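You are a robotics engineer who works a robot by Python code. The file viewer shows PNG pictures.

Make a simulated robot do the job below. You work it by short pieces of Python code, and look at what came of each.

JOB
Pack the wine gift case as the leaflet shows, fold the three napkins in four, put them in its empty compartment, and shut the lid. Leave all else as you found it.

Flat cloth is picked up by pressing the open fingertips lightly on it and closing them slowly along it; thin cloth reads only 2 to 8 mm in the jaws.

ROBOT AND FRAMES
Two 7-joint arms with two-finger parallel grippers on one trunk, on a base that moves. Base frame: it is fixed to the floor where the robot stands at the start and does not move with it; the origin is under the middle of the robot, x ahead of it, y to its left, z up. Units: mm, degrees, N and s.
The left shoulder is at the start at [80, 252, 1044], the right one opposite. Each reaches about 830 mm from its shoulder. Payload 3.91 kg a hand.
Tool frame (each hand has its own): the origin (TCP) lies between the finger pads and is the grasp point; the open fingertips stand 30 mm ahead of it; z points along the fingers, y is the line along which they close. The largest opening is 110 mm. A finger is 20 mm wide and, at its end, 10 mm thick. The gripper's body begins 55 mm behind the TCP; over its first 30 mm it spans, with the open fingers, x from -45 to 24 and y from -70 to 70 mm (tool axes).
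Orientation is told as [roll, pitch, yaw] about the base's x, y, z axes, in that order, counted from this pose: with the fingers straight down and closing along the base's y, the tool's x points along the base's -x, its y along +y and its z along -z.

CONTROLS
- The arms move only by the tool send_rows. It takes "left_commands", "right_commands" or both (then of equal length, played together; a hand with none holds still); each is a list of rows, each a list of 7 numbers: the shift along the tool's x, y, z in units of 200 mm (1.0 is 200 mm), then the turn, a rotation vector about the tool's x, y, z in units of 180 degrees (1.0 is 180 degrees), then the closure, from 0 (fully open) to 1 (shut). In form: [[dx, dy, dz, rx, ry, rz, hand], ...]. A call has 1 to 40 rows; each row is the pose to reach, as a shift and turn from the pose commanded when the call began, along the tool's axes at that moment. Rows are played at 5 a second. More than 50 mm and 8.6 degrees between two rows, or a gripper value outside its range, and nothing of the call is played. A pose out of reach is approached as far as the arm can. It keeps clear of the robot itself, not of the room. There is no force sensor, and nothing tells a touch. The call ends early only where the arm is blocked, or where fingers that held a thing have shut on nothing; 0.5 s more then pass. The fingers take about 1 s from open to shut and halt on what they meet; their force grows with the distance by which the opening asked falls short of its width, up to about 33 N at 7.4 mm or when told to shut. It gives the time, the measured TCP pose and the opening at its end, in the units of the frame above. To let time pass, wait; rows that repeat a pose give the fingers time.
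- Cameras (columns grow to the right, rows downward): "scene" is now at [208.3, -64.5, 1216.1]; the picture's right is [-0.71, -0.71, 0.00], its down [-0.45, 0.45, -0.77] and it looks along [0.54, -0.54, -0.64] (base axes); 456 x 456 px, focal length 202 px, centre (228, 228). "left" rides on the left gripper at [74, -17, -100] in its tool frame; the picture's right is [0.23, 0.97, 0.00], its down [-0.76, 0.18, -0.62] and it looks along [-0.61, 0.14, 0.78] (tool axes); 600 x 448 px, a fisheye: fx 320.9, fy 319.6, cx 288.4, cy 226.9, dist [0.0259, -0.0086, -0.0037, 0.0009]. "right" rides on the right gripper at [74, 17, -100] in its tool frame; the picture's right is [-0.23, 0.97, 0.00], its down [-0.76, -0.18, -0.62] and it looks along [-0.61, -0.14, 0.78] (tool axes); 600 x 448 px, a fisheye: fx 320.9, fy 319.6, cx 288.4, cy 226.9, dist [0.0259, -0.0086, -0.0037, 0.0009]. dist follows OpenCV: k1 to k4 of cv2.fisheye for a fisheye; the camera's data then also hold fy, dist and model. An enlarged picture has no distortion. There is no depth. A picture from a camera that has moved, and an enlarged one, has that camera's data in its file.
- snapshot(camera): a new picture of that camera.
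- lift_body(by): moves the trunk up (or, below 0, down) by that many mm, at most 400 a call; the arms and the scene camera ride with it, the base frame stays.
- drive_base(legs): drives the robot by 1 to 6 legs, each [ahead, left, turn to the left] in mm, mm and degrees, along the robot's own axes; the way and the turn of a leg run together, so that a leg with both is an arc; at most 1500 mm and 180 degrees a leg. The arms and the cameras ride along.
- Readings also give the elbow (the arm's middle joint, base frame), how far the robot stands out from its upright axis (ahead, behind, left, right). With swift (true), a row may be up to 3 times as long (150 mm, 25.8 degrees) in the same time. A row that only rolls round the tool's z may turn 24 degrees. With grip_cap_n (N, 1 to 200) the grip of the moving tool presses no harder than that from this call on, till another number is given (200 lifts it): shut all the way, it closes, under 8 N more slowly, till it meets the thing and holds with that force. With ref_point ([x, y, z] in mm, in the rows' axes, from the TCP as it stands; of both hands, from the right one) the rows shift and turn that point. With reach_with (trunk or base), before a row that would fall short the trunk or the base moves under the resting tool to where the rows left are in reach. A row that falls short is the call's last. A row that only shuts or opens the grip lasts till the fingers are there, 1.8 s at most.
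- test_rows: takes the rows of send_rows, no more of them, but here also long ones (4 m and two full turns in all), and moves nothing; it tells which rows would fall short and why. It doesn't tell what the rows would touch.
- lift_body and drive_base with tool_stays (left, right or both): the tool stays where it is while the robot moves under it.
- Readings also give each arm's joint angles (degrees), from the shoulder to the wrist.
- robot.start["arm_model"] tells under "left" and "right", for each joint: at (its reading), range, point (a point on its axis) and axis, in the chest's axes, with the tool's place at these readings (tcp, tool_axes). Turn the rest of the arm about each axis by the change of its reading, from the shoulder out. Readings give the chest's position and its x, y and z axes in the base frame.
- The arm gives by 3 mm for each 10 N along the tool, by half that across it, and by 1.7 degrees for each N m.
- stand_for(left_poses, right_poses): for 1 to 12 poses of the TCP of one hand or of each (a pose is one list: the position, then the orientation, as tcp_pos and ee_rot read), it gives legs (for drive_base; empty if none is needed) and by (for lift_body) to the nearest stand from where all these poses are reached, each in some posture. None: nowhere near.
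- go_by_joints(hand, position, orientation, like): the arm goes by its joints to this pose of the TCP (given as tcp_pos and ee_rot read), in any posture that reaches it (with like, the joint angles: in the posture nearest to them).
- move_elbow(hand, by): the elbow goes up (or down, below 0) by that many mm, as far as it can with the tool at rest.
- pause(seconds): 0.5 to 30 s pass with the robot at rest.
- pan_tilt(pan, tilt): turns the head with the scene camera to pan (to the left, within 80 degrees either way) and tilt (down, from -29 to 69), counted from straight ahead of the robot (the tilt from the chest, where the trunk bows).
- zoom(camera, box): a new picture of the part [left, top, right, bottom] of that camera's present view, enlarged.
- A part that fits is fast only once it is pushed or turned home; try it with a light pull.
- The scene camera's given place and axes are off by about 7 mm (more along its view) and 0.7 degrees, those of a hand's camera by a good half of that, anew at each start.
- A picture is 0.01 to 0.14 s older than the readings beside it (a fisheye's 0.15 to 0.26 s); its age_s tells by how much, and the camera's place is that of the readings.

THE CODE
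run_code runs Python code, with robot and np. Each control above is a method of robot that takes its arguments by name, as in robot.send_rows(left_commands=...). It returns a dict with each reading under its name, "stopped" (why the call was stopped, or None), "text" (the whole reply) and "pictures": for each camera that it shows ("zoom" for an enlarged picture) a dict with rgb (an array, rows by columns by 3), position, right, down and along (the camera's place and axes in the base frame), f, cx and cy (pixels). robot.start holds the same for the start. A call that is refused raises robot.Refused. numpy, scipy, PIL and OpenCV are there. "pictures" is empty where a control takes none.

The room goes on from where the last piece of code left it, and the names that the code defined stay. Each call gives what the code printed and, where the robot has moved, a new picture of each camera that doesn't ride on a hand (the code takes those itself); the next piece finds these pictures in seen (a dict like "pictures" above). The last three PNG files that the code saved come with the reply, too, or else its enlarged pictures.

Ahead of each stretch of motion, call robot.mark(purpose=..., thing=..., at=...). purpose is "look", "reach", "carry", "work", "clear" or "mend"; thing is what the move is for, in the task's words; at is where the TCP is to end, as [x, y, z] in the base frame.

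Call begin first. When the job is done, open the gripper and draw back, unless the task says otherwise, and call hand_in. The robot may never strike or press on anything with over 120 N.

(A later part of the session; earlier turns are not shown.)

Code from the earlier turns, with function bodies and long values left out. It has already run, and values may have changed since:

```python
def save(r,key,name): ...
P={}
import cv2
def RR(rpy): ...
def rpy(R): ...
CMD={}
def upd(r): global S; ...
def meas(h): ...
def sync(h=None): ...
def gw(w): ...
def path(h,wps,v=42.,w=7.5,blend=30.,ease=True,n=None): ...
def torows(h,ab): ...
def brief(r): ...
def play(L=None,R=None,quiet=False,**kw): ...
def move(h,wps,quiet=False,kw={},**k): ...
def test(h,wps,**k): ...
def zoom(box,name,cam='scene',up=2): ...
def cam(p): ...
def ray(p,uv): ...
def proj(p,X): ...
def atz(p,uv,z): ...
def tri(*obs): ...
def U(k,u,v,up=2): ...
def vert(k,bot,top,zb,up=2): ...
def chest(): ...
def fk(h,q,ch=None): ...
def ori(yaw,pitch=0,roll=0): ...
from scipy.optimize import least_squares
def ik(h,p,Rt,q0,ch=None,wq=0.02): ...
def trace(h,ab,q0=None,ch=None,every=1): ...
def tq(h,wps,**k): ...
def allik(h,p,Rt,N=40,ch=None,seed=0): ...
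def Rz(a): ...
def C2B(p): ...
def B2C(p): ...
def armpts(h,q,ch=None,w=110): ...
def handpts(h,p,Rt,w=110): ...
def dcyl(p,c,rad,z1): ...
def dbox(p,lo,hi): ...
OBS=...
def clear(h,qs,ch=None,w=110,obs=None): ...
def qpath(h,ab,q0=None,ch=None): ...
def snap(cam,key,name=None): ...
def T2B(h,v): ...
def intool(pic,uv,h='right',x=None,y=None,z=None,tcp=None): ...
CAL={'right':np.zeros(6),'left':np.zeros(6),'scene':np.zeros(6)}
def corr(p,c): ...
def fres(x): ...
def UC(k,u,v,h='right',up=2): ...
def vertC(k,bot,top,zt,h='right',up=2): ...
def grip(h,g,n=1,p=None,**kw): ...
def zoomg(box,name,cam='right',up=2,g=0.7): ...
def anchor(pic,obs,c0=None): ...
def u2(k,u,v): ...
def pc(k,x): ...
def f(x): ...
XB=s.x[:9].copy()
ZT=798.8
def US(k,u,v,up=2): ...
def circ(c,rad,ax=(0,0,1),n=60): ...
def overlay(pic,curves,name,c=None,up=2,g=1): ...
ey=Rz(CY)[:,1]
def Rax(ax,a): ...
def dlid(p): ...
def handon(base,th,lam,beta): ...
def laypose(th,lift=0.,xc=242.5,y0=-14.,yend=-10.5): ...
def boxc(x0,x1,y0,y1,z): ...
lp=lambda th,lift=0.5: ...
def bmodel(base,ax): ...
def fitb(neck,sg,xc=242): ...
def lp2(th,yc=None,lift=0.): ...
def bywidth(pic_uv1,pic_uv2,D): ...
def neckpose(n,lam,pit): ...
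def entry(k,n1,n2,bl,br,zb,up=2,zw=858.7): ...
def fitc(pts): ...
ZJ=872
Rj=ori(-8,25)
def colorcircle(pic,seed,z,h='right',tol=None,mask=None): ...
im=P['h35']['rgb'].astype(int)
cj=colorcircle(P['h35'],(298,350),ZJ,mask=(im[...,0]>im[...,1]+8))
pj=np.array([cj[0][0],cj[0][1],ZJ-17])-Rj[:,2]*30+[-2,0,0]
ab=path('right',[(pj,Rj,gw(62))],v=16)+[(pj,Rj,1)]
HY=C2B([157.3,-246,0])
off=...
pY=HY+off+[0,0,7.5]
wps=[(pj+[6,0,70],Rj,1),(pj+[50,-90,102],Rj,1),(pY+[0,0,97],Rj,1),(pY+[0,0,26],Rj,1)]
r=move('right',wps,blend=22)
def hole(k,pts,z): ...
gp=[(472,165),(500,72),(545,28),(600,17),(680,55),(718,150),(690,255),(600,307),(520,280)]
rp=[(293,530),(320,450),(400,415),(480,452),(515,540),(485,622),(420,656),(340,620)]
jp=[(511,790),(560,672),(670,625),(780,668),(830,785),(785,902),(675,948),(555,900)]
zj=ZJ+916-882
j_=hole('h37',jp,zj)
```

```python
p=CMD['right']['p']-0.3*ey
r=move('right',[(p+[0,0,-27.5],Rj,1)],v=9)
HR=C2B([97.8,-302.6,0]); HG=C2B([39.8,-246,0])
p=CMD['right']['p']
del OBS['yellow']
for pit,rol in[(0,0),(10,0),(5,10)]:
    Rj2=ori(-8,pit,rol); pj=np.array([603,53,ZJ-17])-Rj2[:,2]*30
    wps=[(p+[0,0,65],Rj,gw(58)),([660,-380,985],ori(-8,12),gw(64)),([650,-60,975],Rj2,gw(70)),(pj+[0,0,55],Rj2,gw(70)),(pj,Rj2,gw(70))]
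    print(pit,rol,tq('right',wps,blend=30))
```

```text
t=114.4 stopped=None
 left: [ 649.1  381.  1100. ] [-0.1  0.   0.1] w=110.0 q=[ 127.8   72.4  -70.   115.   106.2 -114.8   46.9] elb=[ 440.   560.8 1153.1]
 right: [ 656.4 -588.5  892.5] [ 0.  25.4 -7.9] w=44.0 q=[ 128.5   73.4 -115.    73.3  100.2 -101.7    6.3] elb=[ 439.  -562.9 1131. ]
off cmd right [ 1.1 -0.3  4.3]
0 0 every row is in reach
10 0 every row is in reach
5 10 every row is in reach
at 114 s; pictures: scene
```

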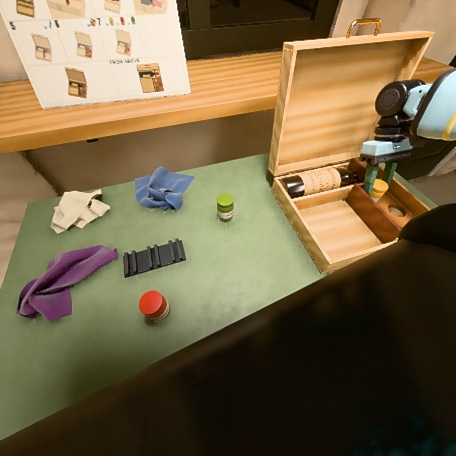

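```python
Rj2=ori(-8,5); pj=np.array([603,53,ZJ-18])-Rj2[:,2]*30
wps=[(p+[3,0,65],Rj,gw(56)),([660,-380,985],ori(-8,14),gw(64)),([645,-60,975],Rj2,gw(70)),(pj+[2,-3,55],Rj2,gw(70)),(pj+[0,0,32],Rj2,gw(70))]
robot.mark(purpose='clear',thing='yellow jar',at=list(p+[0,0,65]))
grip('right',gw(54),p=p+[0.8,0,3.5],quiet=True)
robot.mark(purpose='reach',thing='red jar',at=list(pj))
r=move('right',wps,blend=30)
P['h38']=zoomg([160,20,420,280],'a.png',up=1)
```

```text
t=119.6 stopped=None
 left: [ 649.6  380.3 1100. ] [0.  0.  0.1] w=110.0 q=[ 127.4   72.2  -69.   114.9  106.3 -115.4   47. ] elb=[ 440.9  561.1 1150.9]
 right: [606.   52.8 916.4] [ 0.   5.  -7.8] w=69.9 q=[ 132.     3.9 -105.1  106.9  104.6  -71.3  106.1] elb=[ 644.  -245.1 1192. ]
at 120 s; pictures: scene, a.png
```

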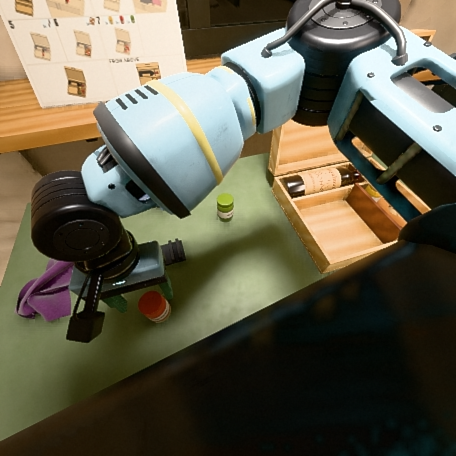

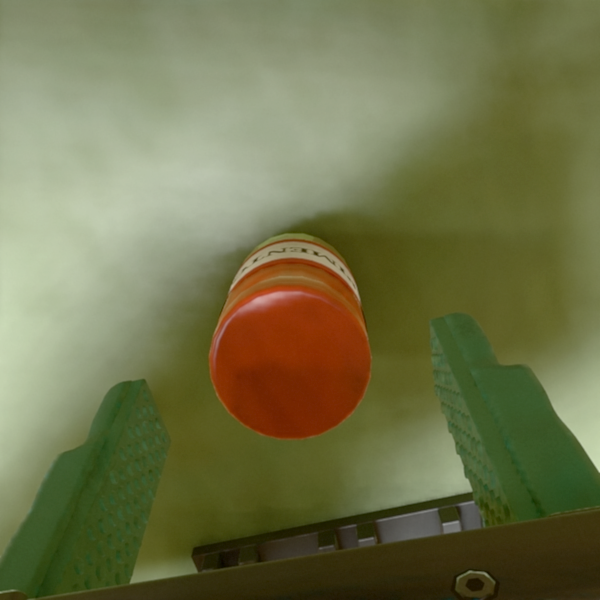

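```python
def hole1(k,pts,z): return fitc(np.array([atz(*UC(k,*uv,up=1),z) for uv in pts]))
cj=hole1('h38',[(209,362),(222,408),(255,432),(292,439),(335,427),(362,398),(372,360),(358,318),(222,320)],ZJ); print(cj)
pj=np.array([cj[0][0],cj[0][1],ZJ-18])-Rj2[:,2]*30+[-0.5,0,0]
ab=path('right',[(pj,Rj2,gw(60))],v=16)+[(pj,Rj2,1)]
r=play(R=ab); G_j=meas('right')
P['h39']=zoomg([160,20,420,280],'a.png',up=1)
if 38<r['right_grip_width']<48:
    off=G_j[0]-np.array([*cj[0],ZT]); pR=HR+off+[0,0,9]
    robot.mark(purpose='carry',thing='red jar',at=list(pR))
    wps=[(pj+[6,0,60],Rj2,1),([660,-130,985],Rj2,1),([640,-430,995],Rj2,1),(pR+[0,0,100],Rj2,1),(pR+[0,0,25],Rj2,1)]
    t=tq('right',wps,blend=25); print(t)
    if 'every row' in t:
        r=move('right',wps,blend=25)
        P['h40']=zoomg([140,0,440,300],'b.png')
```

```text
(array([604.6,  52. ]), np.float64(22.456997369227995))
t=121.9 stopped=None
 left: [ 649.6  380.4 1100. ] [0.  0.  0.2] w=110.0 q=[ 127.4   72.2  -69.   114.9  106.3 -115.3   47. ] elb=[ 440.9  561.1 1150.9]
 right: [606.5  52.  884.4] [ 0.   5.  -7.8] w=44.0 q=[ 128.9    3.2 -107.9  106.4  100.9  -69.1  106.6] elb=[ 646.8 -241.  1172.9]
every row is in reach
t=126.8 stopped=None
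 left: [ 649.6  380.3 1100. ] [0.  0.  0.1] w=110.0 q=[ 127.4   72.2  -69.   114.9  106.3 -115.3   47. ] elb=[ 440.9  561.1 1150.9]
 right: [ 580.6 -634.   918.1] [ 0.   5.1 -7.9] w=44.0 q=[ 138.4  100.  -108.7   95.3   87.   -96.7    3.8] elb=[ 292.9 -584.  1101. ]
at 127 s; pictures: scene, a.png, b.png
```

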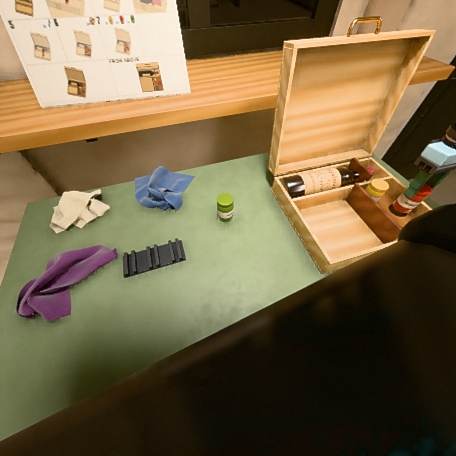

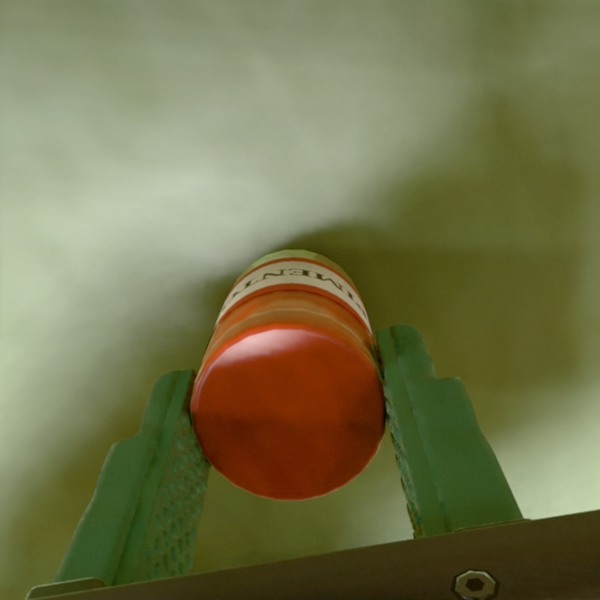

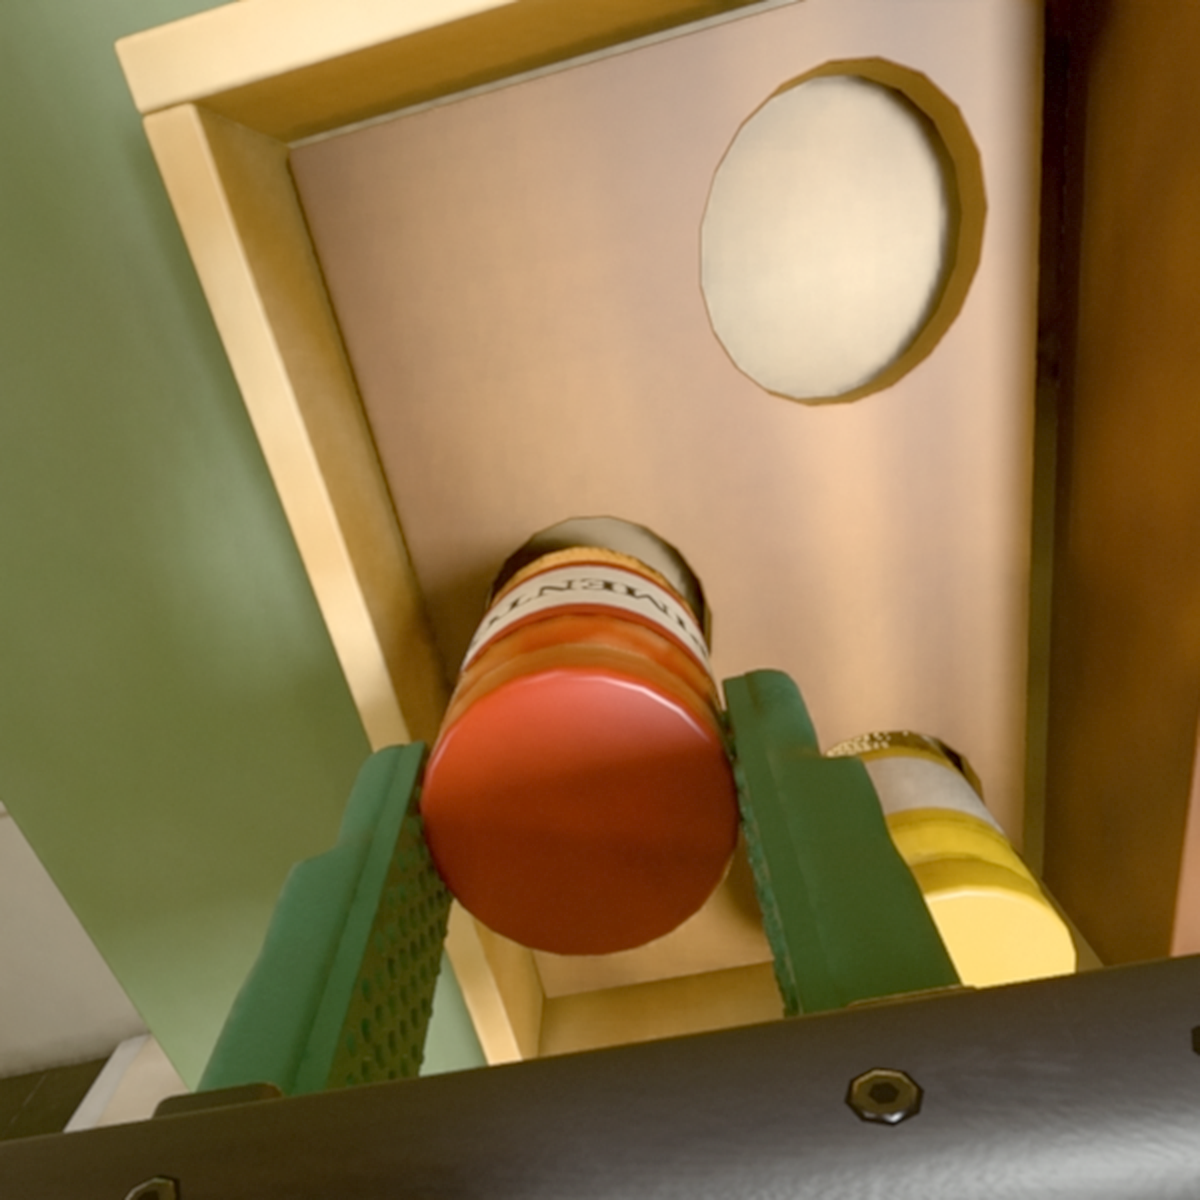

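```python
gp=[(699,255),(735,130),(780,82),(875,57),(955,105),(987,205),(960,310),(880,392),(820,405),(735,360)]
rp=[(492,590),(530,538),(570,519),(605,516),(650,530),(690,565),(712,615)]
for z in(817,820,823):
    g_,r_=hole('h40',gp,z),hole('h40',rp,z); print(z,B2C([*g_[0],z]),g_[1],B2C([*r_[0],z]),r_[1],[B2C(atz(*UC('h40',*uv),z)) for uv in[(1044,0),(1023,860),(289,149),(542,997)]])
zj=ZJ+918.1-884.4
j_=hole('h40',[(421,815),(445,885),(510,937),(585,955),(665,933),(720,870),(738,800),(720,735),(447,738)],zj); print(B2C([*j_[0],zj]),j_[1])
b_=[B2C(atz(*UC('h40',*uv),ZT+918.1-884.4+2)) for uv in[(585,546),(520,570),(650,568)]]; print(b_)
```

```text
817 [  40.1 -244.3   18.2] 25.105468772566205 [  99.  -301.2   18.2] 24.695774647278743 [array([  15.3, -210.3,   18.2]), array([ 174.6, -210.9,   18.2]), array([   6.2, -334.7,   18.2]), array([ 191.1, -337.1,   18.2])]
820 [  40.1 -244.8   21.2] 24.75101715467024 [  98.1 -301.    21.2] 24.347107296800115 [array([  15.6, -211.3,   21.2]), array([ 172.7, -211.9,   21.2]), array([   6.7, -334. ,   21.2]), array([ 189. , -336.4,   21.2])]
823 [  40.  -245.4   24.2] 24.396565536750423 [  97.2 -300.8   24.2] 23.998439946324886 [array([  15.9, -212.4,   24.2]), array([ 170.8, -213. ,   24.2]), array([   7.1, -333.3,   24.2]), array([ 186.8, -335.6,   24.2])]
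[  98.2 -302.5  106.9] 22.305072191980784
[array([  76.4, -298.5,   35.7]), array([  78. , -311.7,   35.7]), array([  83. , -287.3,   35.7])]
at 127 s; pictures: none, as the robot has not moved
```

```python
p=CMD['right']['p']+1.3*ey
r=move('right',[(p+[0,0,-5],Rj2,1),(p+[0,0,-27],Rj2,1)],v=9,blend=0)
p=CMD['right']['p']; drop=918.1-r['right_tcp_pos'][2]; print(drop)
del OBS['red']
if drop>20:
    pj=np.array([785,-184.5,ZJ-18])-Rj2[:,2]*30
    wps=[(p+[0,0,70],Rj2,gw(56)),([640,-450,985],Rj2,gw(64)),(pj+[-10,-20,65],Rj2,gw(70)),(pj+[0,0,32],Rj2,gw(70))]
    t=tq('right',wps,blend=30); print(t)
    robot.mark(purpose='clear',thing='red jar',at=list(p+[0,0,70]))
    grip('right',gw(54),p=p+[0.5,0,2],quiet=True)
    robot.mark(purpose='reach',thing='green jar',at=list(pj))
    r=move('right',wps,blend=30)
    P['h41']=zoomg([160,20,420,280],'a.png',up=1)
```

```text
t=128.0 stopped=None
 left: [ 649.6  380.4 1100.1] [0.  0.  0.2] w=110.0 q=[ 127.4   72.2  -69.   114.9  106.3 -115.3   47. ] elb=[ 440.9  561.1 1150.9]
 right: [ 581.3 -633.3  892.4] [ 0.   5.1 -7.8] w=44.0 q=[ 135.9   99.7 -111.1   95.    87.1  -91.7    3.9] elb=[ 294.2 -585.  1101.2]
25.700000000000045
every row is in reach
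t=132.4 stopped=None
 left: [ 649.6  380.6 1100. ] [0.  0.  0.1] w=110.0 q=[ 127.3   72.2  -69.   114.9  106.3 -115.4   47. ] elb=[ 440.9  561.1 1150.9]
 right: [ 788.3 -184.2  915.7] [ 0.   5.  -7.9] w=69.9 q=[ 127.6   34.5 -106.2   90.9  102.2  -81.5   61.7] elb=[ 605.9 -416.1 1159.3]
at 132 s; pictures: scene, a.png
```

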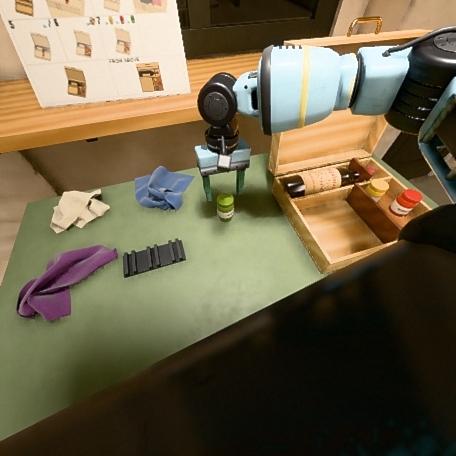

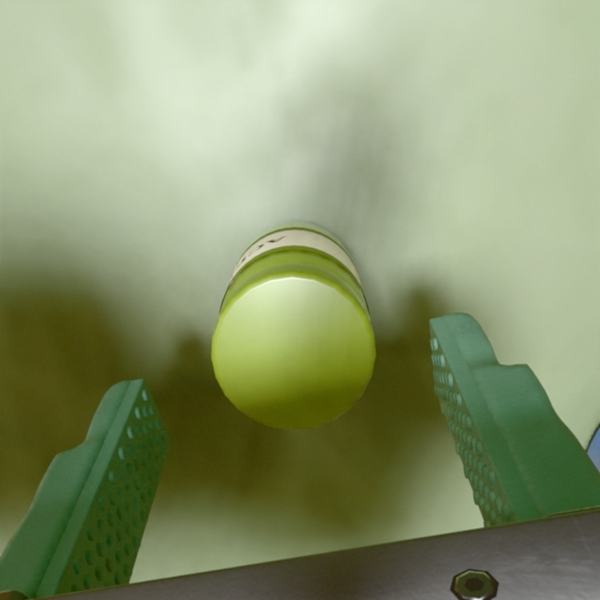

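```python
cj=hole1('h41',[(211,352),(224,397),(257,422),(297,429),(338,417),(365,388),(376,350),(362,308),(224,310)],ZJ); print(cj)
pj=np.array([cj[0][0],cj[0][1],ZJ-18])-Rj2[:,2]*30+[-0.5,0,0]
ab=path('right',[(pj,Rj2,gw(60))],v=16)+[(pj,Rj2,1)]
r=play(R=ab); G_j=meas('right')
HG=C2B([40,-244.8,0])
if 38<r['right_grip_width']<48:
    off=G_j[0]-np.array([*cj[0],ZT]); pR=HG+off+[0,0,9]
    robot.mark(purpose='carry',thing='green jar',at=list(pR))
    wps=[(pj+[-5,0,60],Rj2,1),([660,-330,990],Rj2,1),(pR+[5,20,102],Rj2,1),(pR+[0,0,78],Rj2,1),(pR+[0,0,25],Rj2,1)]
    t=tq('right',wps,blend=20); print(t)
    if 'every row' in t:
        r=move('right',wps,blend=20)
        P['h42']=zoomg([140,0,440,300],'b.png')
```

```text
(array([ 784.1, -182.8]), np.float64(22.261569737552538))
t=134.5 stopped=None
 left: [ 649.6  380.4 1100. ] [0.  0.  0.2] w=110.0 q=[ 127.3   72.2  -69.   114.9  106.3 -115.3   47. ] elb=[ 440.9  561.1 1150.9]
 right: [ 786.5 -183.3  883.9] [ 0.1  5.  -7.8] w=44.1 q=[ 124.3   34.3 -106.9   90.9   99.6  -78.7   62.2] elb=[ 608.2 -414.8 1142.1]
every row is in reach
t=138.3 stopped=None
 left: [ 649.6  380.3 1100. ] [0.  0.  0.2] w=110.0 q=[ 127.2   72.2  -69.1  115.   106.2 -115.2   47. ] elb=[ 441.1  561.1 1152.1]
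 right: [ 531.8 -569.5  917.6] [ 0.1  5.2 -7.9] w=44.1 q=[ 129.5  109.  -100.6  114.9   88.1  -96.6   14.3] elb=[ 240.1 -576.1 1100. ]
at 138 s; pictures: scene, b.png
```

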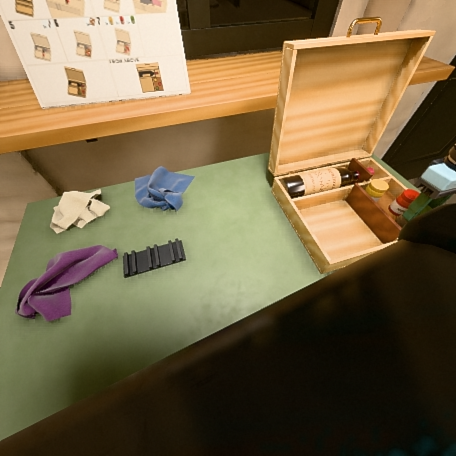

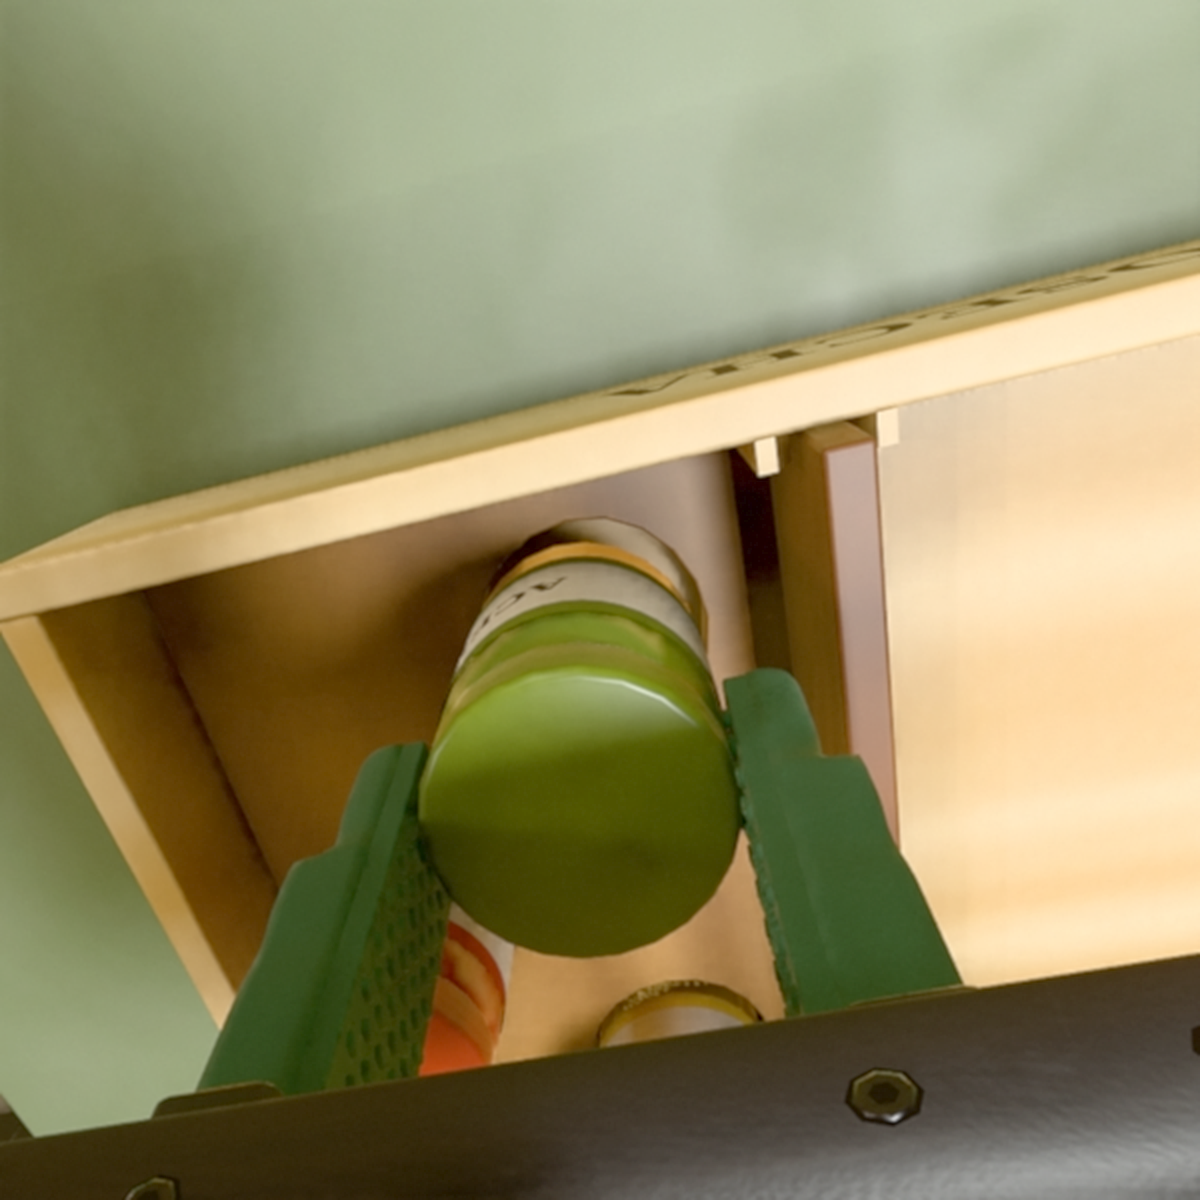

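```python
p=CMD['right']['p']+0.7*ey
r=move('right',[(p+[0,0,-5],Rj2,1),(p+[0,0,-27],Rj2,1)],v=9,blend=0)
p=CMD['right']['p']; drop=917.6-r['right_tcp_pos'][2]; print(drop)
del OBS['green']
if drop>20:
    robot.mark(purpose='clear',thing='green jar',at=list(p+[10,0,110]))
    grip('right',gw(54),p=p+[0.5,0,2],quiet=True)
    r=move('right',[(p+[0,0,60],Rj2,gw(56)),(p+[25,20,115],ori(-8,0),gw(56))],blend=20)
P['n3']=zoom([10,230,126,346],'a.png')
P['n4']=zoom([42,172,118,248],'b.png')
P['n5']=zoom([126,152,202,228],'c.png')
```

```text
t=139.5 stopped=None
 left: [ 649.6  380.3 1100. ] [0.  0.  0.2] w=110.0 q=[ 127.2   72.2  -69.1  115.   106.2 -115.2   47. ] elb=[ 441.1  561.1 1152.1]
 right: [ 531.9 -569.   890.4] [ 0.1  5.2 -7.8] w=44.1 q=[ 127.2  108.6 -103.8  114.6   86.6  -91.4   14.3] elb=[ 240.9 -577.1 1101. ]
27.200000000000045
t=141.6 stopped=None
 left: [ 649.6  380.4 1099.9] [0.  0.  0.1] w=110.0 q=[ 127.2   72.2  -69.1  115.   106.2 -115.2   47. ] elb=[ 441.1  561.1 1152.1]
 right: [ 556.5 -548.6 1006.3] [ 0.1  0.2 -8. ] w=54.0 q=[ 134.8  104.8  -89.3  116.3   93.9 -107.    20.2] elb=[ 264.  -580.9 1105.2]
at 142 s; pictures: scene, a.png, b.png, c.png
```

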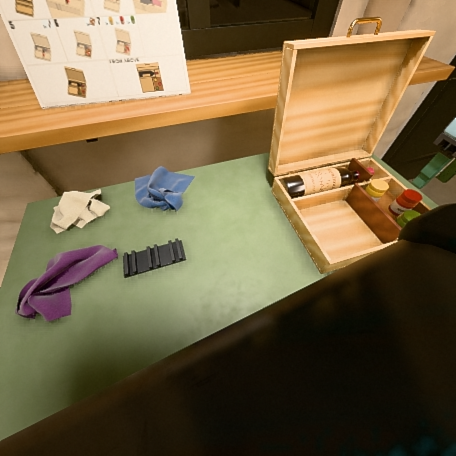

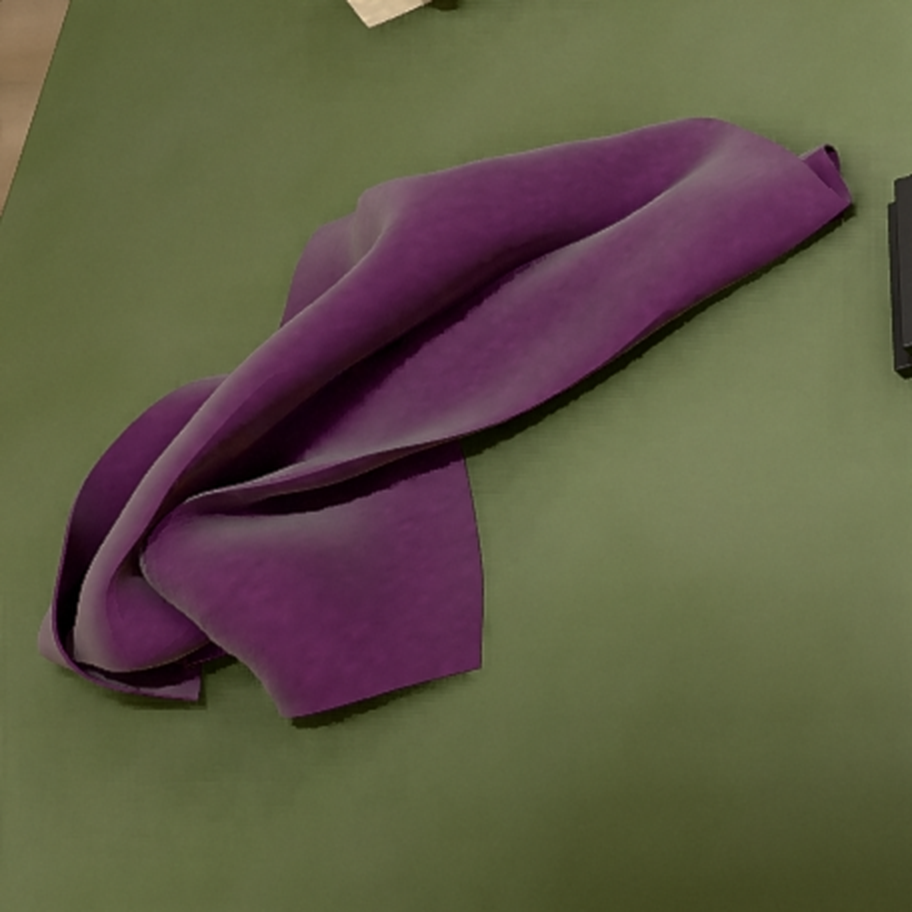

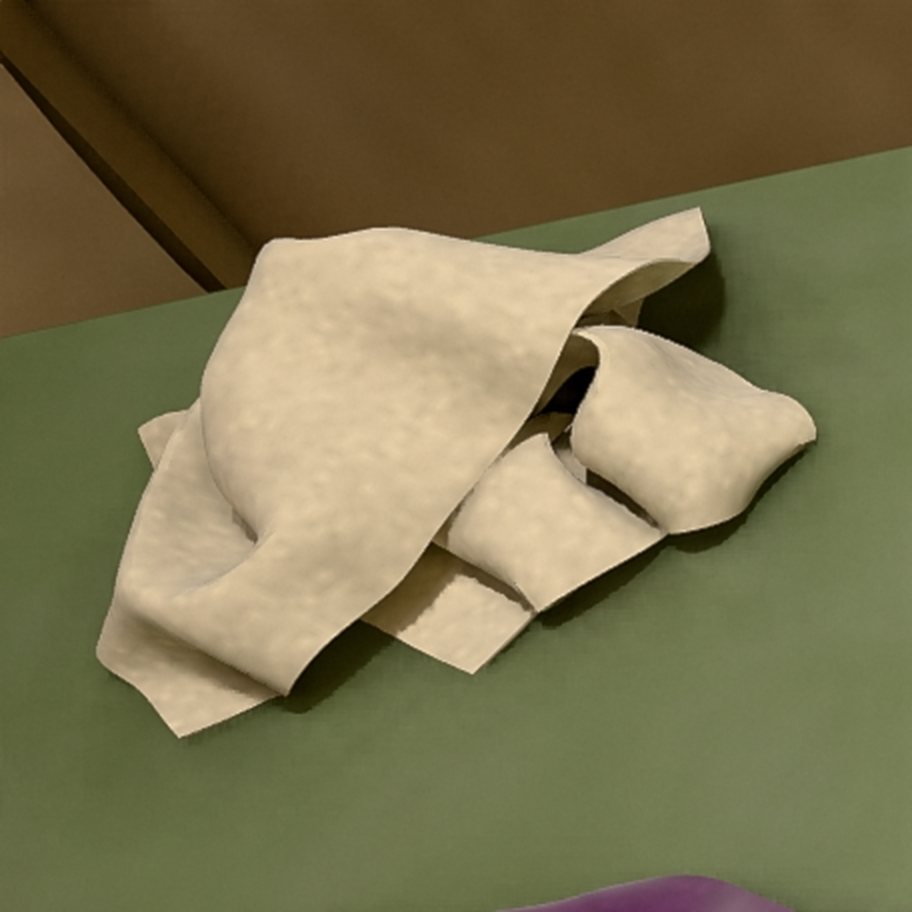

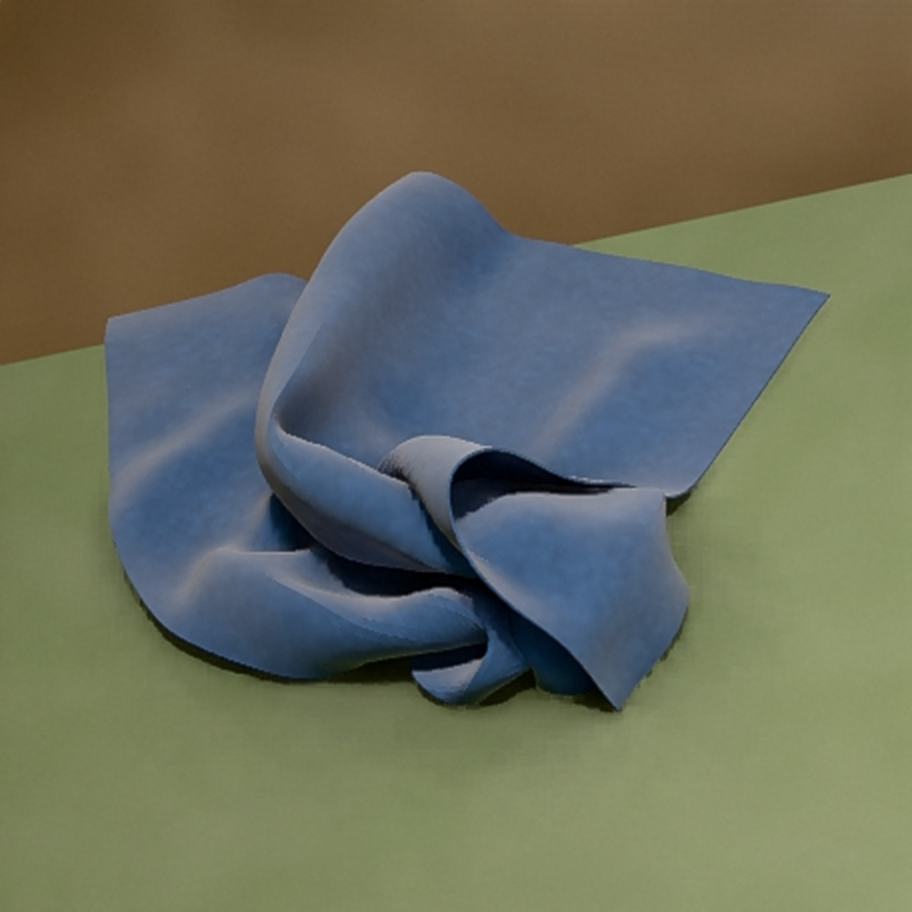

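```python
def T2(k1,a,k2,b):
    X,e=tri(US(k1,*a),(pc(k2,XB),(b[0]/2,b[1]/2))); return X,e
def show(n,k1,a,k2,b):
    X,e=T2(k1,a,k2,b); print(n,X,e,'flat:',atz(*US(k1,*a),ZT+2)); return X
show('rack NL','n3',(900,376),'n1',(790,745))
pA=show('pA','n3',(482,668),'n1',(339,839)); show('pA2','n3',(290,717),'n1',(185,806)); pB=show('pB','n3',(850,200),'n1',(809,584)); show('pB2','n3',(830,147),'n1',(803,533)); show('pC','n3',(198,698),'n1',(133,768)); show('pk','n3',(190,497),'n1',(215,595))
print()
w=[show('w%d'%i,'n4',a,'n1',b) for i,(a,b) in enumerate([((180,737),(494,350)),((288,694),(553,344)),((430,540),(662,290)),((575,327),(788,198)),((640,265),(825,181)),((709,250),(864,197)),((699,208),(864,181))])]
print(sum(np.linalg.norm(a-b) for a,b in zip(w[:-1],w[1:])))
show('wC','n4',(473,673),'n1',(650,362)); show('wD','n4',(139,427),'n1',(546,208))
print()
b=[show('b%d'%i,'n5',a,'n2',b) for i,(a,b) in enumerate([((829,295),(748,441)),((680,495),(592,529)),((485,448),(445,420)),((452,490),(420,470)),((480,575),(442,540)),((619,711),(490,648))])]
print(sum(np.linalg.norm(a-b) for a,b in zip(b[:-1],b[1:])))
b2=[show('bf%d'%i,'n5',a,'n2',b) for i,(a,b) in enumerate([((829,295),(748,441)),((515,236),(515,350)),((420,172),(462,291)),((275,274),(335,338)),((106,320),(210,340))])]
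```

```text
rack NL [714.9 114.3 798.8] [0.7 0.7] flat: [714.  114.4 800.8]
pA [676.2 232.4 800.1] [0.3 0.3] flat: [675.8 231.6 800.8]
pA2 [680.9 275.6 807.2] [0.8 0.8] flat: [684.  278.9 800.8]
pB [779.3 118.2 805.8] [0.2 0.2] flat: [783.  120.1 800.8]
pB2 [800.6 122.1 808.9] [1.3 1.3] flat: [806.5 123.5 800.8]
pC [697.2 298.6 805.7] [0.2 0.2] flat: [699.9 301.9 800.8]
pk [745.1 290.2 827.9] [1.3 1.3] flat: [763.2 308.4 800.8]

w0 [926.9 265.7 799.2] [0.1 0.1] flat: [925.2 264.5 800.8]
w1 [928.3 242.4 800.9] [0.5 0.5] flat: [928.1 241.9 800.8]
w2 [952.4 204.8 811.3] [0. 0.] flat: [964.1 210.3 800.8]
w3 [977.2 156.5 839.5] [0.1 0.1] flat: [1025.5  173.7  800.8]
w4 [1000.2  144.3  834.4] [1.5 1.5] flat: [1042.4  156.5  800.8]
w5 [1020.4  133.4  816.6] [0. 0.] flat: [1040.6  139.2  800.8]
w6 [1046.6  137.2  810.1] [0.4 0.4] flat: [1058.7  140.3  800.8]
213.29740694592118
wC [916.2 202.2 801. ] [0. 0.] flat: [916.4 202.4 800.8]
wD [1027.6  272.6  806.7] [0.3 0.3] flat: [1034.8  276.1  800.8]

b0 [ 989.5 -162.3  799.1] [0.1 0.1] flat: [ 987.5 -161.9  800.8]
b1 [925.  -99.  803.8] [0.7 0.7] flat: [928.3 -98.8 800.8]
b2 [908.8 -51.4 853.7] [2.2 2.2] flat: [967.8 -56.  800.8]
b3 [934.3 -43.4 820.4] [0. 0.] flat: [955.8 -43.8 800.8]
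b4 [913.8 -46.1 807.7] [3.8 3.8] flat: [922.2 -42.5 800.8]
b5 [861.3 -61.8 801.8] [0.2 0.2] flat: [862.2 -62.1 800.8]
283.5267516444267
bf0 [ 989.5 -162.3  799.1] [0.1 0.1] flat: [ 987.5 -161.9  800.8]
bf1 [1046.6  -85.6  804.1] [1.1 1.1] flat: [1050.7  -87.   800.8]
bf2 [1068.2  -66.7  817.7] [1. 1.] flat: [1091.4  -68.9  800.8]
bf3 [1068.5  -18.5  797.2] [0.8 0.8] flat: [1063.4  -19.5  800.8]
bf4 [1074.    29.9  793.3] [0.4 0.4] flat: [1063.9   28.5  800.8]
at 142 s; pictures: none, as the robot has not moved
```

```python
snap('left','L2','a.png')
P['n6']=zoomg([10,278,62,330],'b.png',cam='scene',g=0.6)
uv=proj(P['L2'],[[676,232,800],[779,118,805],[697,298,805],[800,300,800]]); print(uv)
P['n7']=zoomg([60,70,280,290],'c.png',cam='left',g=0.7)
```

```text
[[169.1  70.4]
 [ 92.2 133.5]
 [216.1  94.2]
 [209.3 163.1]]
at 142 s; pictures: a.png, b.png, c.png
```

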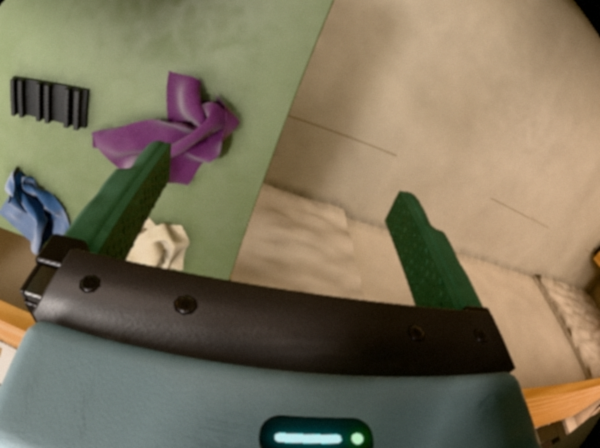

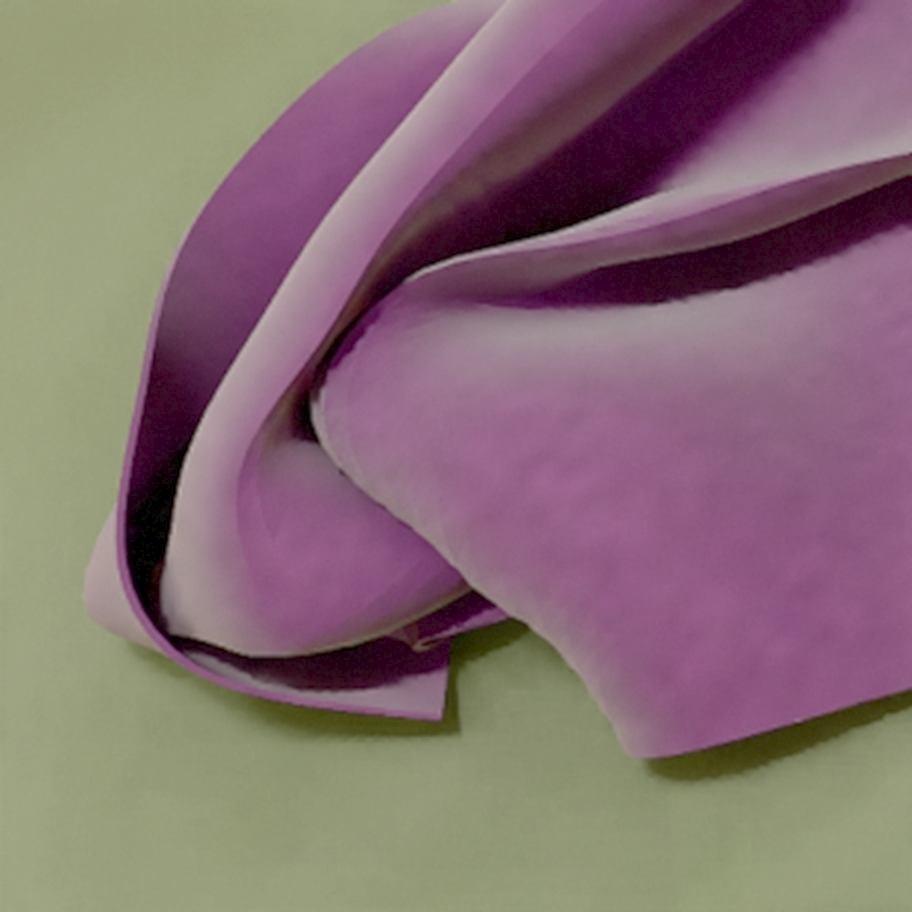

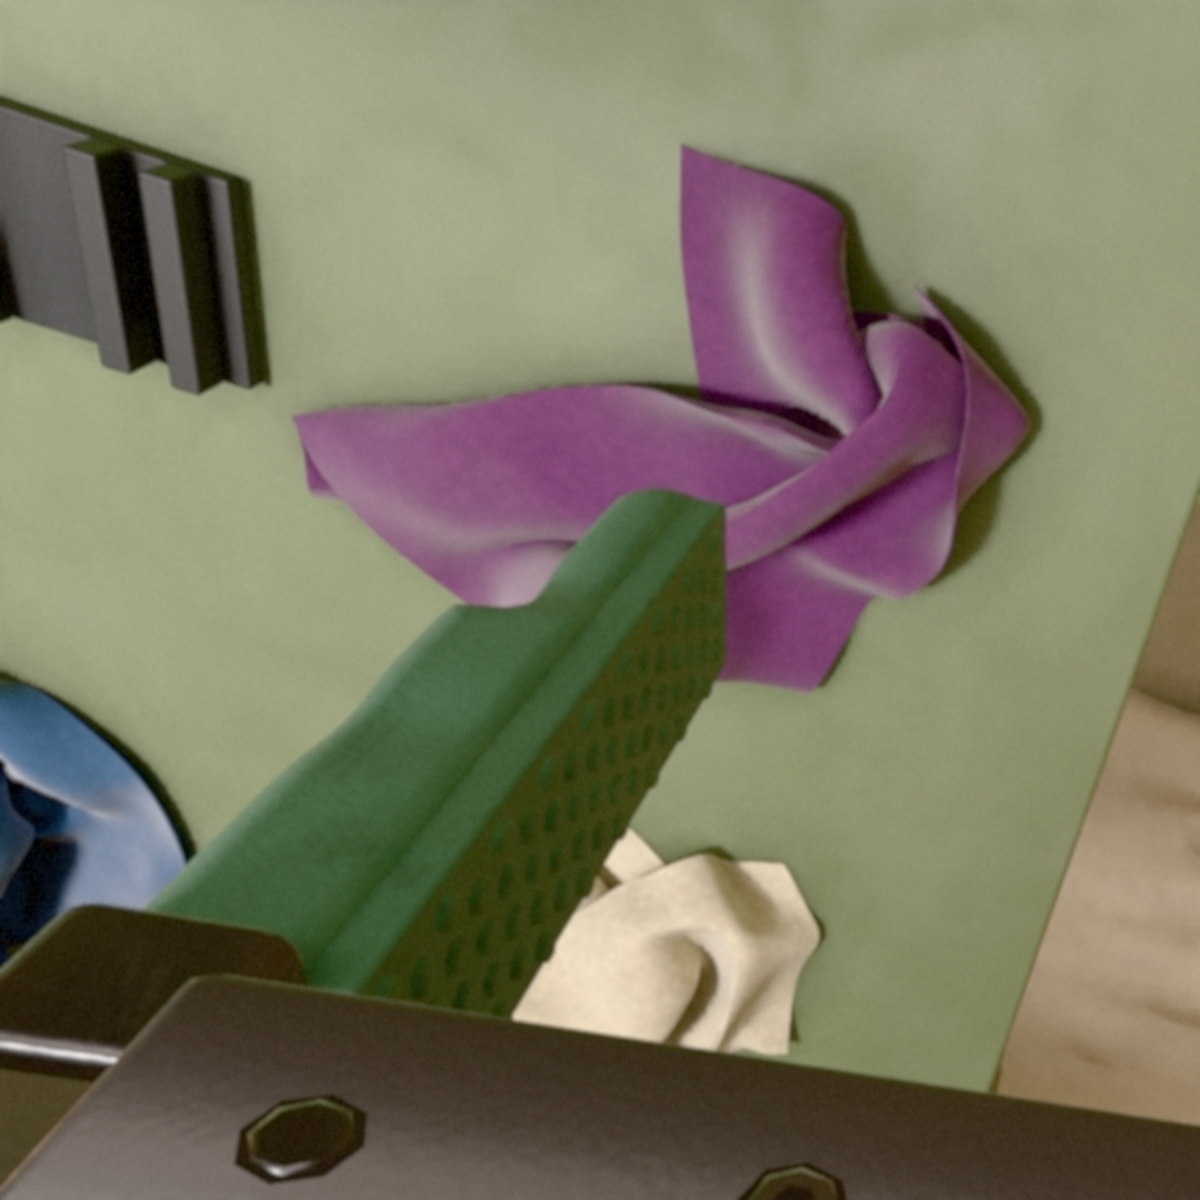

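```python
print([atz(*US('n5',*uv),z) for uv,z in[((688,600),808),((665,490),825),((560,640),808),((500,595),815)]])
def tippose(xy,z,Rh,low=True):
    """TCP so that the lowest fingertip corner is at height z, tip middle over xy"""
    d=10*abs(Rh[2,0]) if low else 0
    return np.array([xy[0],xy[1],z+d])-Rh[:,2]*30
Rl=ori(10,-20); pl=tippose([880,-63],800,Rl)
wps=[([780,120,1000],ori(5,-12),gw(70)),(pl+[-10,8,85],Rl,gw(56)),(pl+[-5,0,58],Rl,gw(56))]
t=tq('left',wps+[(pl,Rl,gw(56))],blend=30); print(t)
if 'every row' in t:
    robot.mark(purpose='reach',thing='blue napkin, front corner',at=list(pl))
    r=move('left',wps,blend=30)
    P['g1']=zoomg([140,50,440,330],'a.png',cam='left')
```

```text
[array([884. , -88.3, 808. ]), array([906.4, -92.5, 825. ]), array([884.5, -54.9, 808. ]), array([898.8, -45.1, 815. ])]
every row is in reach
t=145.1 stopped=None
 left: [865.3 -65.3 889.2] [ -0.1 -19.6  10. ] w=57.0 q=[112.7  -6.1 -90.8  58.3  66.4 -81.8  76.3] elb=[ 643.   188.1 1086.8]
 right: [ 556.6 -548.9 1006. ] [ 0.1  0.1 -8. ] w=54.0 q=[ 134.9  104.8  -89.1  116.2   94.  -107.2   20.2] elb=[ 263.9 -581.  1104.1]
at 145 s; pictures: scene, a.png
```

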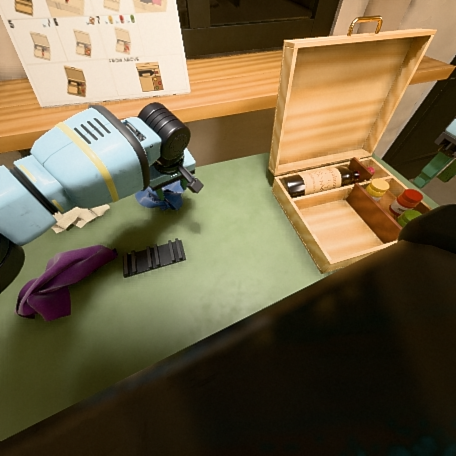

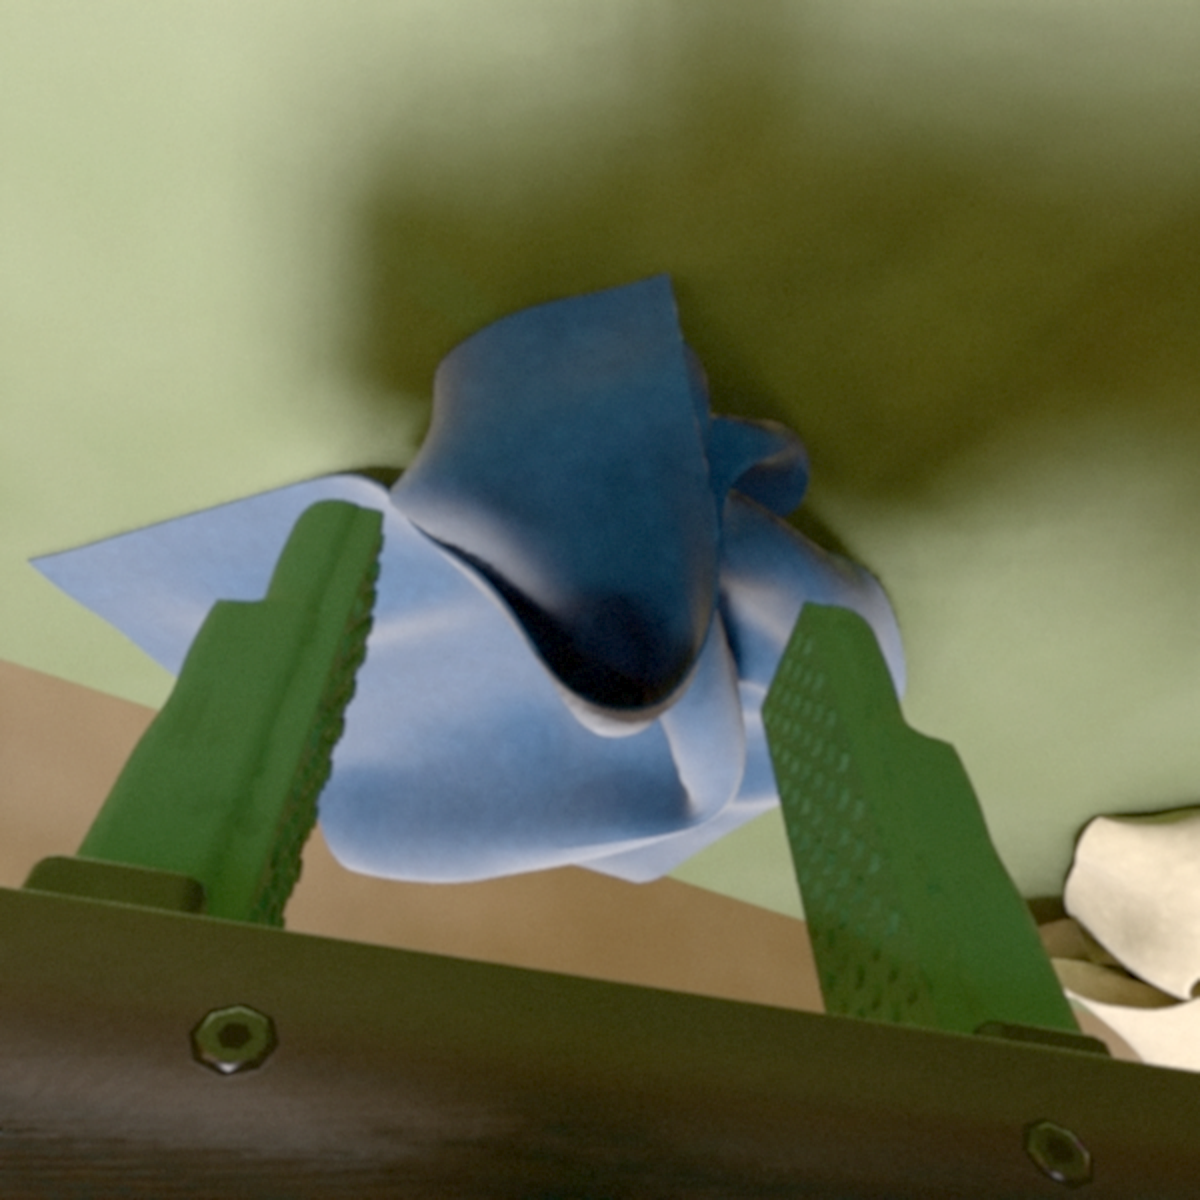

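```python
P['t3']['tcp']=P['L1'].get('tcp') or (np.array([400.5,379.7,1020.3]),RR([-0.2,0.1,0.1]))
fo=[('g1',P['g1']['tcp'],57,(191,256),1,-1),('g1',P['g1']['tcp'],57,(402.5,301),1,1),('g1',P['g1']['tcp'],57,(381,355),-1,1),
('L2',P['L2']['tcp'],110,(401,191),1,1),('L2',P['L2']['tcp'],110,(386,219),-1,1),('n7',P['n7']['tcp'],110,(362,254),1,-1),('n7',P['n7']['tcp'],110,(362,333),-1,-1)]
s=least_squares(lambda x:np.r_[fres(x),(x[6]-9.5)/0.3,(x[7]-0.8)/0.3],np.r_[np.zeros(6),10,0]); print(s.x.round(2).tolist(),s.fun.round(1))
CAL['left']=s.x[:6]
def UL(k,u,v,up=2): return UC(k,u,v,h='left',up=up)
for n,a,b in[('b5',(668,273),(619,711)),('b0',(27,560),(829,295)),('kink',(440,360),(688,600)),('k2',(390,492),(665,490)),('loop',(805,470),(415,670))]:
    print(n,*tri(UL('g1',*a),US('n5',*b)),atz(*UL('g1',*a),801))
print(atz(*UL('g1',700,380),801),atz(*UL('g1',712,417),801))
```

```text
[2.27, -1.65, -1.84, 0.03, -0.18, 0.19, 9.51, 0.82] [ 1.1  2.4  0.6  0.2  0.2  0.5 -1.1 -2.5  0.   1.5 -1.2 -0.7  0.3 -1.6  0.8 -0.6 -0.4  0.1 -0.4  0.5 -0.5  1.2  0.   0.1]
b5 [855.7 -62.1 807.1] [0.8 0.8] [858.7 -61.2 801. ]
b0 [1000.9 -166.1  788.5] [1.1 1.1] [ 982.6 -161.9  801. ]
kink [893.7 -89.8 797.4] [0.4 0.4] [890.3 -90.2 801. ]
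k2 [902.  -92.3 826.4] [2. 2.] [925.1 -91.3 801. ]
loop [884.7 -20.8 807.3] [4.5 4.5] [884.1 -20.5 801. ]
[874.6 -47.5 801. ] [880.7 -41.9 801. ]
at 145 s; pictures: none, as the robot has not moved
```

```python
Rl=ori(15,-20); pl=tippose([872,-66],799,Rl)
r=move('left',[(pl+[0,0,20],Rl,gw(50)),(pl,Rl,gw(50))],v=14,blend=5)
print(meas('left')[0]-pl)
P['g2']=zoomg([190,60,390,260],'a.png',cam='left',up=1,g=0.6)
```

```text
t=146.5 stopped=None
 left: [862.4 -68.5 830.8] [ -0.1 -20.2  14.9] w=50.0 q=[107.   -8.9 -93.   53.3  61.6 -78.6  81.2] elb=[ 634.1  172.1 1054.2]
 right: [ 556.6 -548.8 1005.9] [ 0.1  0.1 -8. ] w=54.0 q=[ 134.9  104.8  -89.1  116.2   93.9 -107.2   20.2] elb=[ 263.9 -581.  1104.1]
[0.3 0.2 0.2]
at 147 s; pictures: scene, a.png
```

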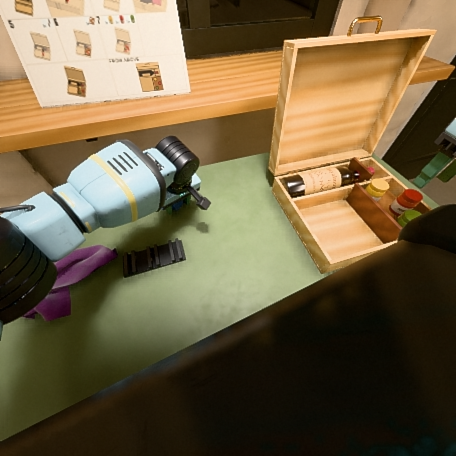

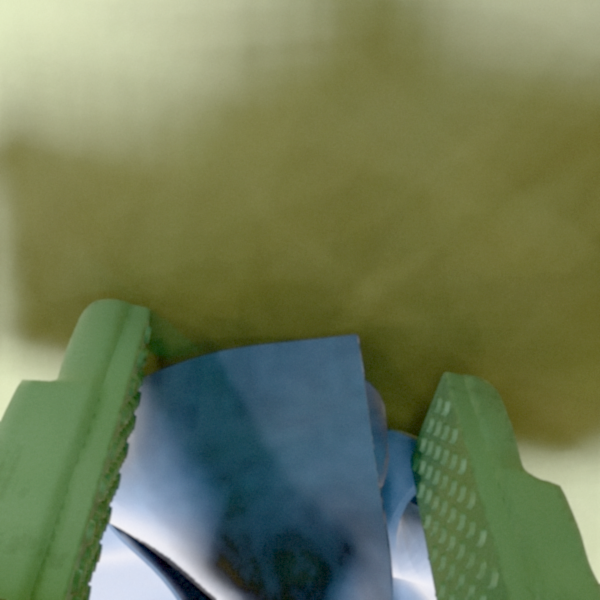

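```python
robot.mark(purpose='reach',thing='blue napkin, front corner',at=list(pl))
p=pl+[0,0,-3]
ab=[(p,Rl,gw(50))]+[(p+[0,0.8*i,0],Rl,gw(w)) for i,w in enumerate([42,34,26,18,10])]+[(p+[0,4,0],Rl,1)]
r=play(L=ab); print(meas('left')[0]-p)
P['g3']=zoomg([190,60,390,260],'a.png',cam='left',up=1,g=0.6)
robot.mark(purpose='work',thing='blue napkin, spread out',at=list(p+[-30,20,70]))
r=move('left',[(p+[-10,8,45],Rl,1),(p+[-35,25,75],Rl,1)],v=22)
P['g4']=zoomg([140,0,440,300],'b.png',cam='left',up=1,g=0.6)
P['n8']=zoom([116,132,216,232],'c.png')
```

```text
t=148.6 stopped=None
 left: [861.4 -66.7 830.9] [ -0.2 -19.9  14.7] w=2.2 q=[106.9  -8.3 -92.7  54.1  61.7 -78.7  81.1] elb=[ 635.2  175.  1053.1]
 right: [ 556.1 -548.9 1005.9] [ 0.1  0.1 -8. ] w=54.0 q=[ 134.9  104.8  -89.1  116.2   93.9 -107.2   20.1] elb=[ 263.9 -581.  1104.1]
off cmd left [-0.7 -2.   3.3]
[-0.7  2.   3.3]
t=150.2 stopped=None
 left: [827.6 -43.7 903.2] [  0.  -19.8  14.8] w=2.2 q=[113.8   0.5 -90.4  73.9  66.  -87.8  88.9] elb=[ 649.   225.2 1093. ]
 right: [ 556.6 -548.8 1005.9] [ 0.1  0.1 -8. ] w=54.0 q=[ 134.9  104.8  -89.1  116.2   94.  -107.2   20.1] elb=[ 263.9 -581.  1104.1]
at 150 s; pictures: scene, a.png, b.png, c.png
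```

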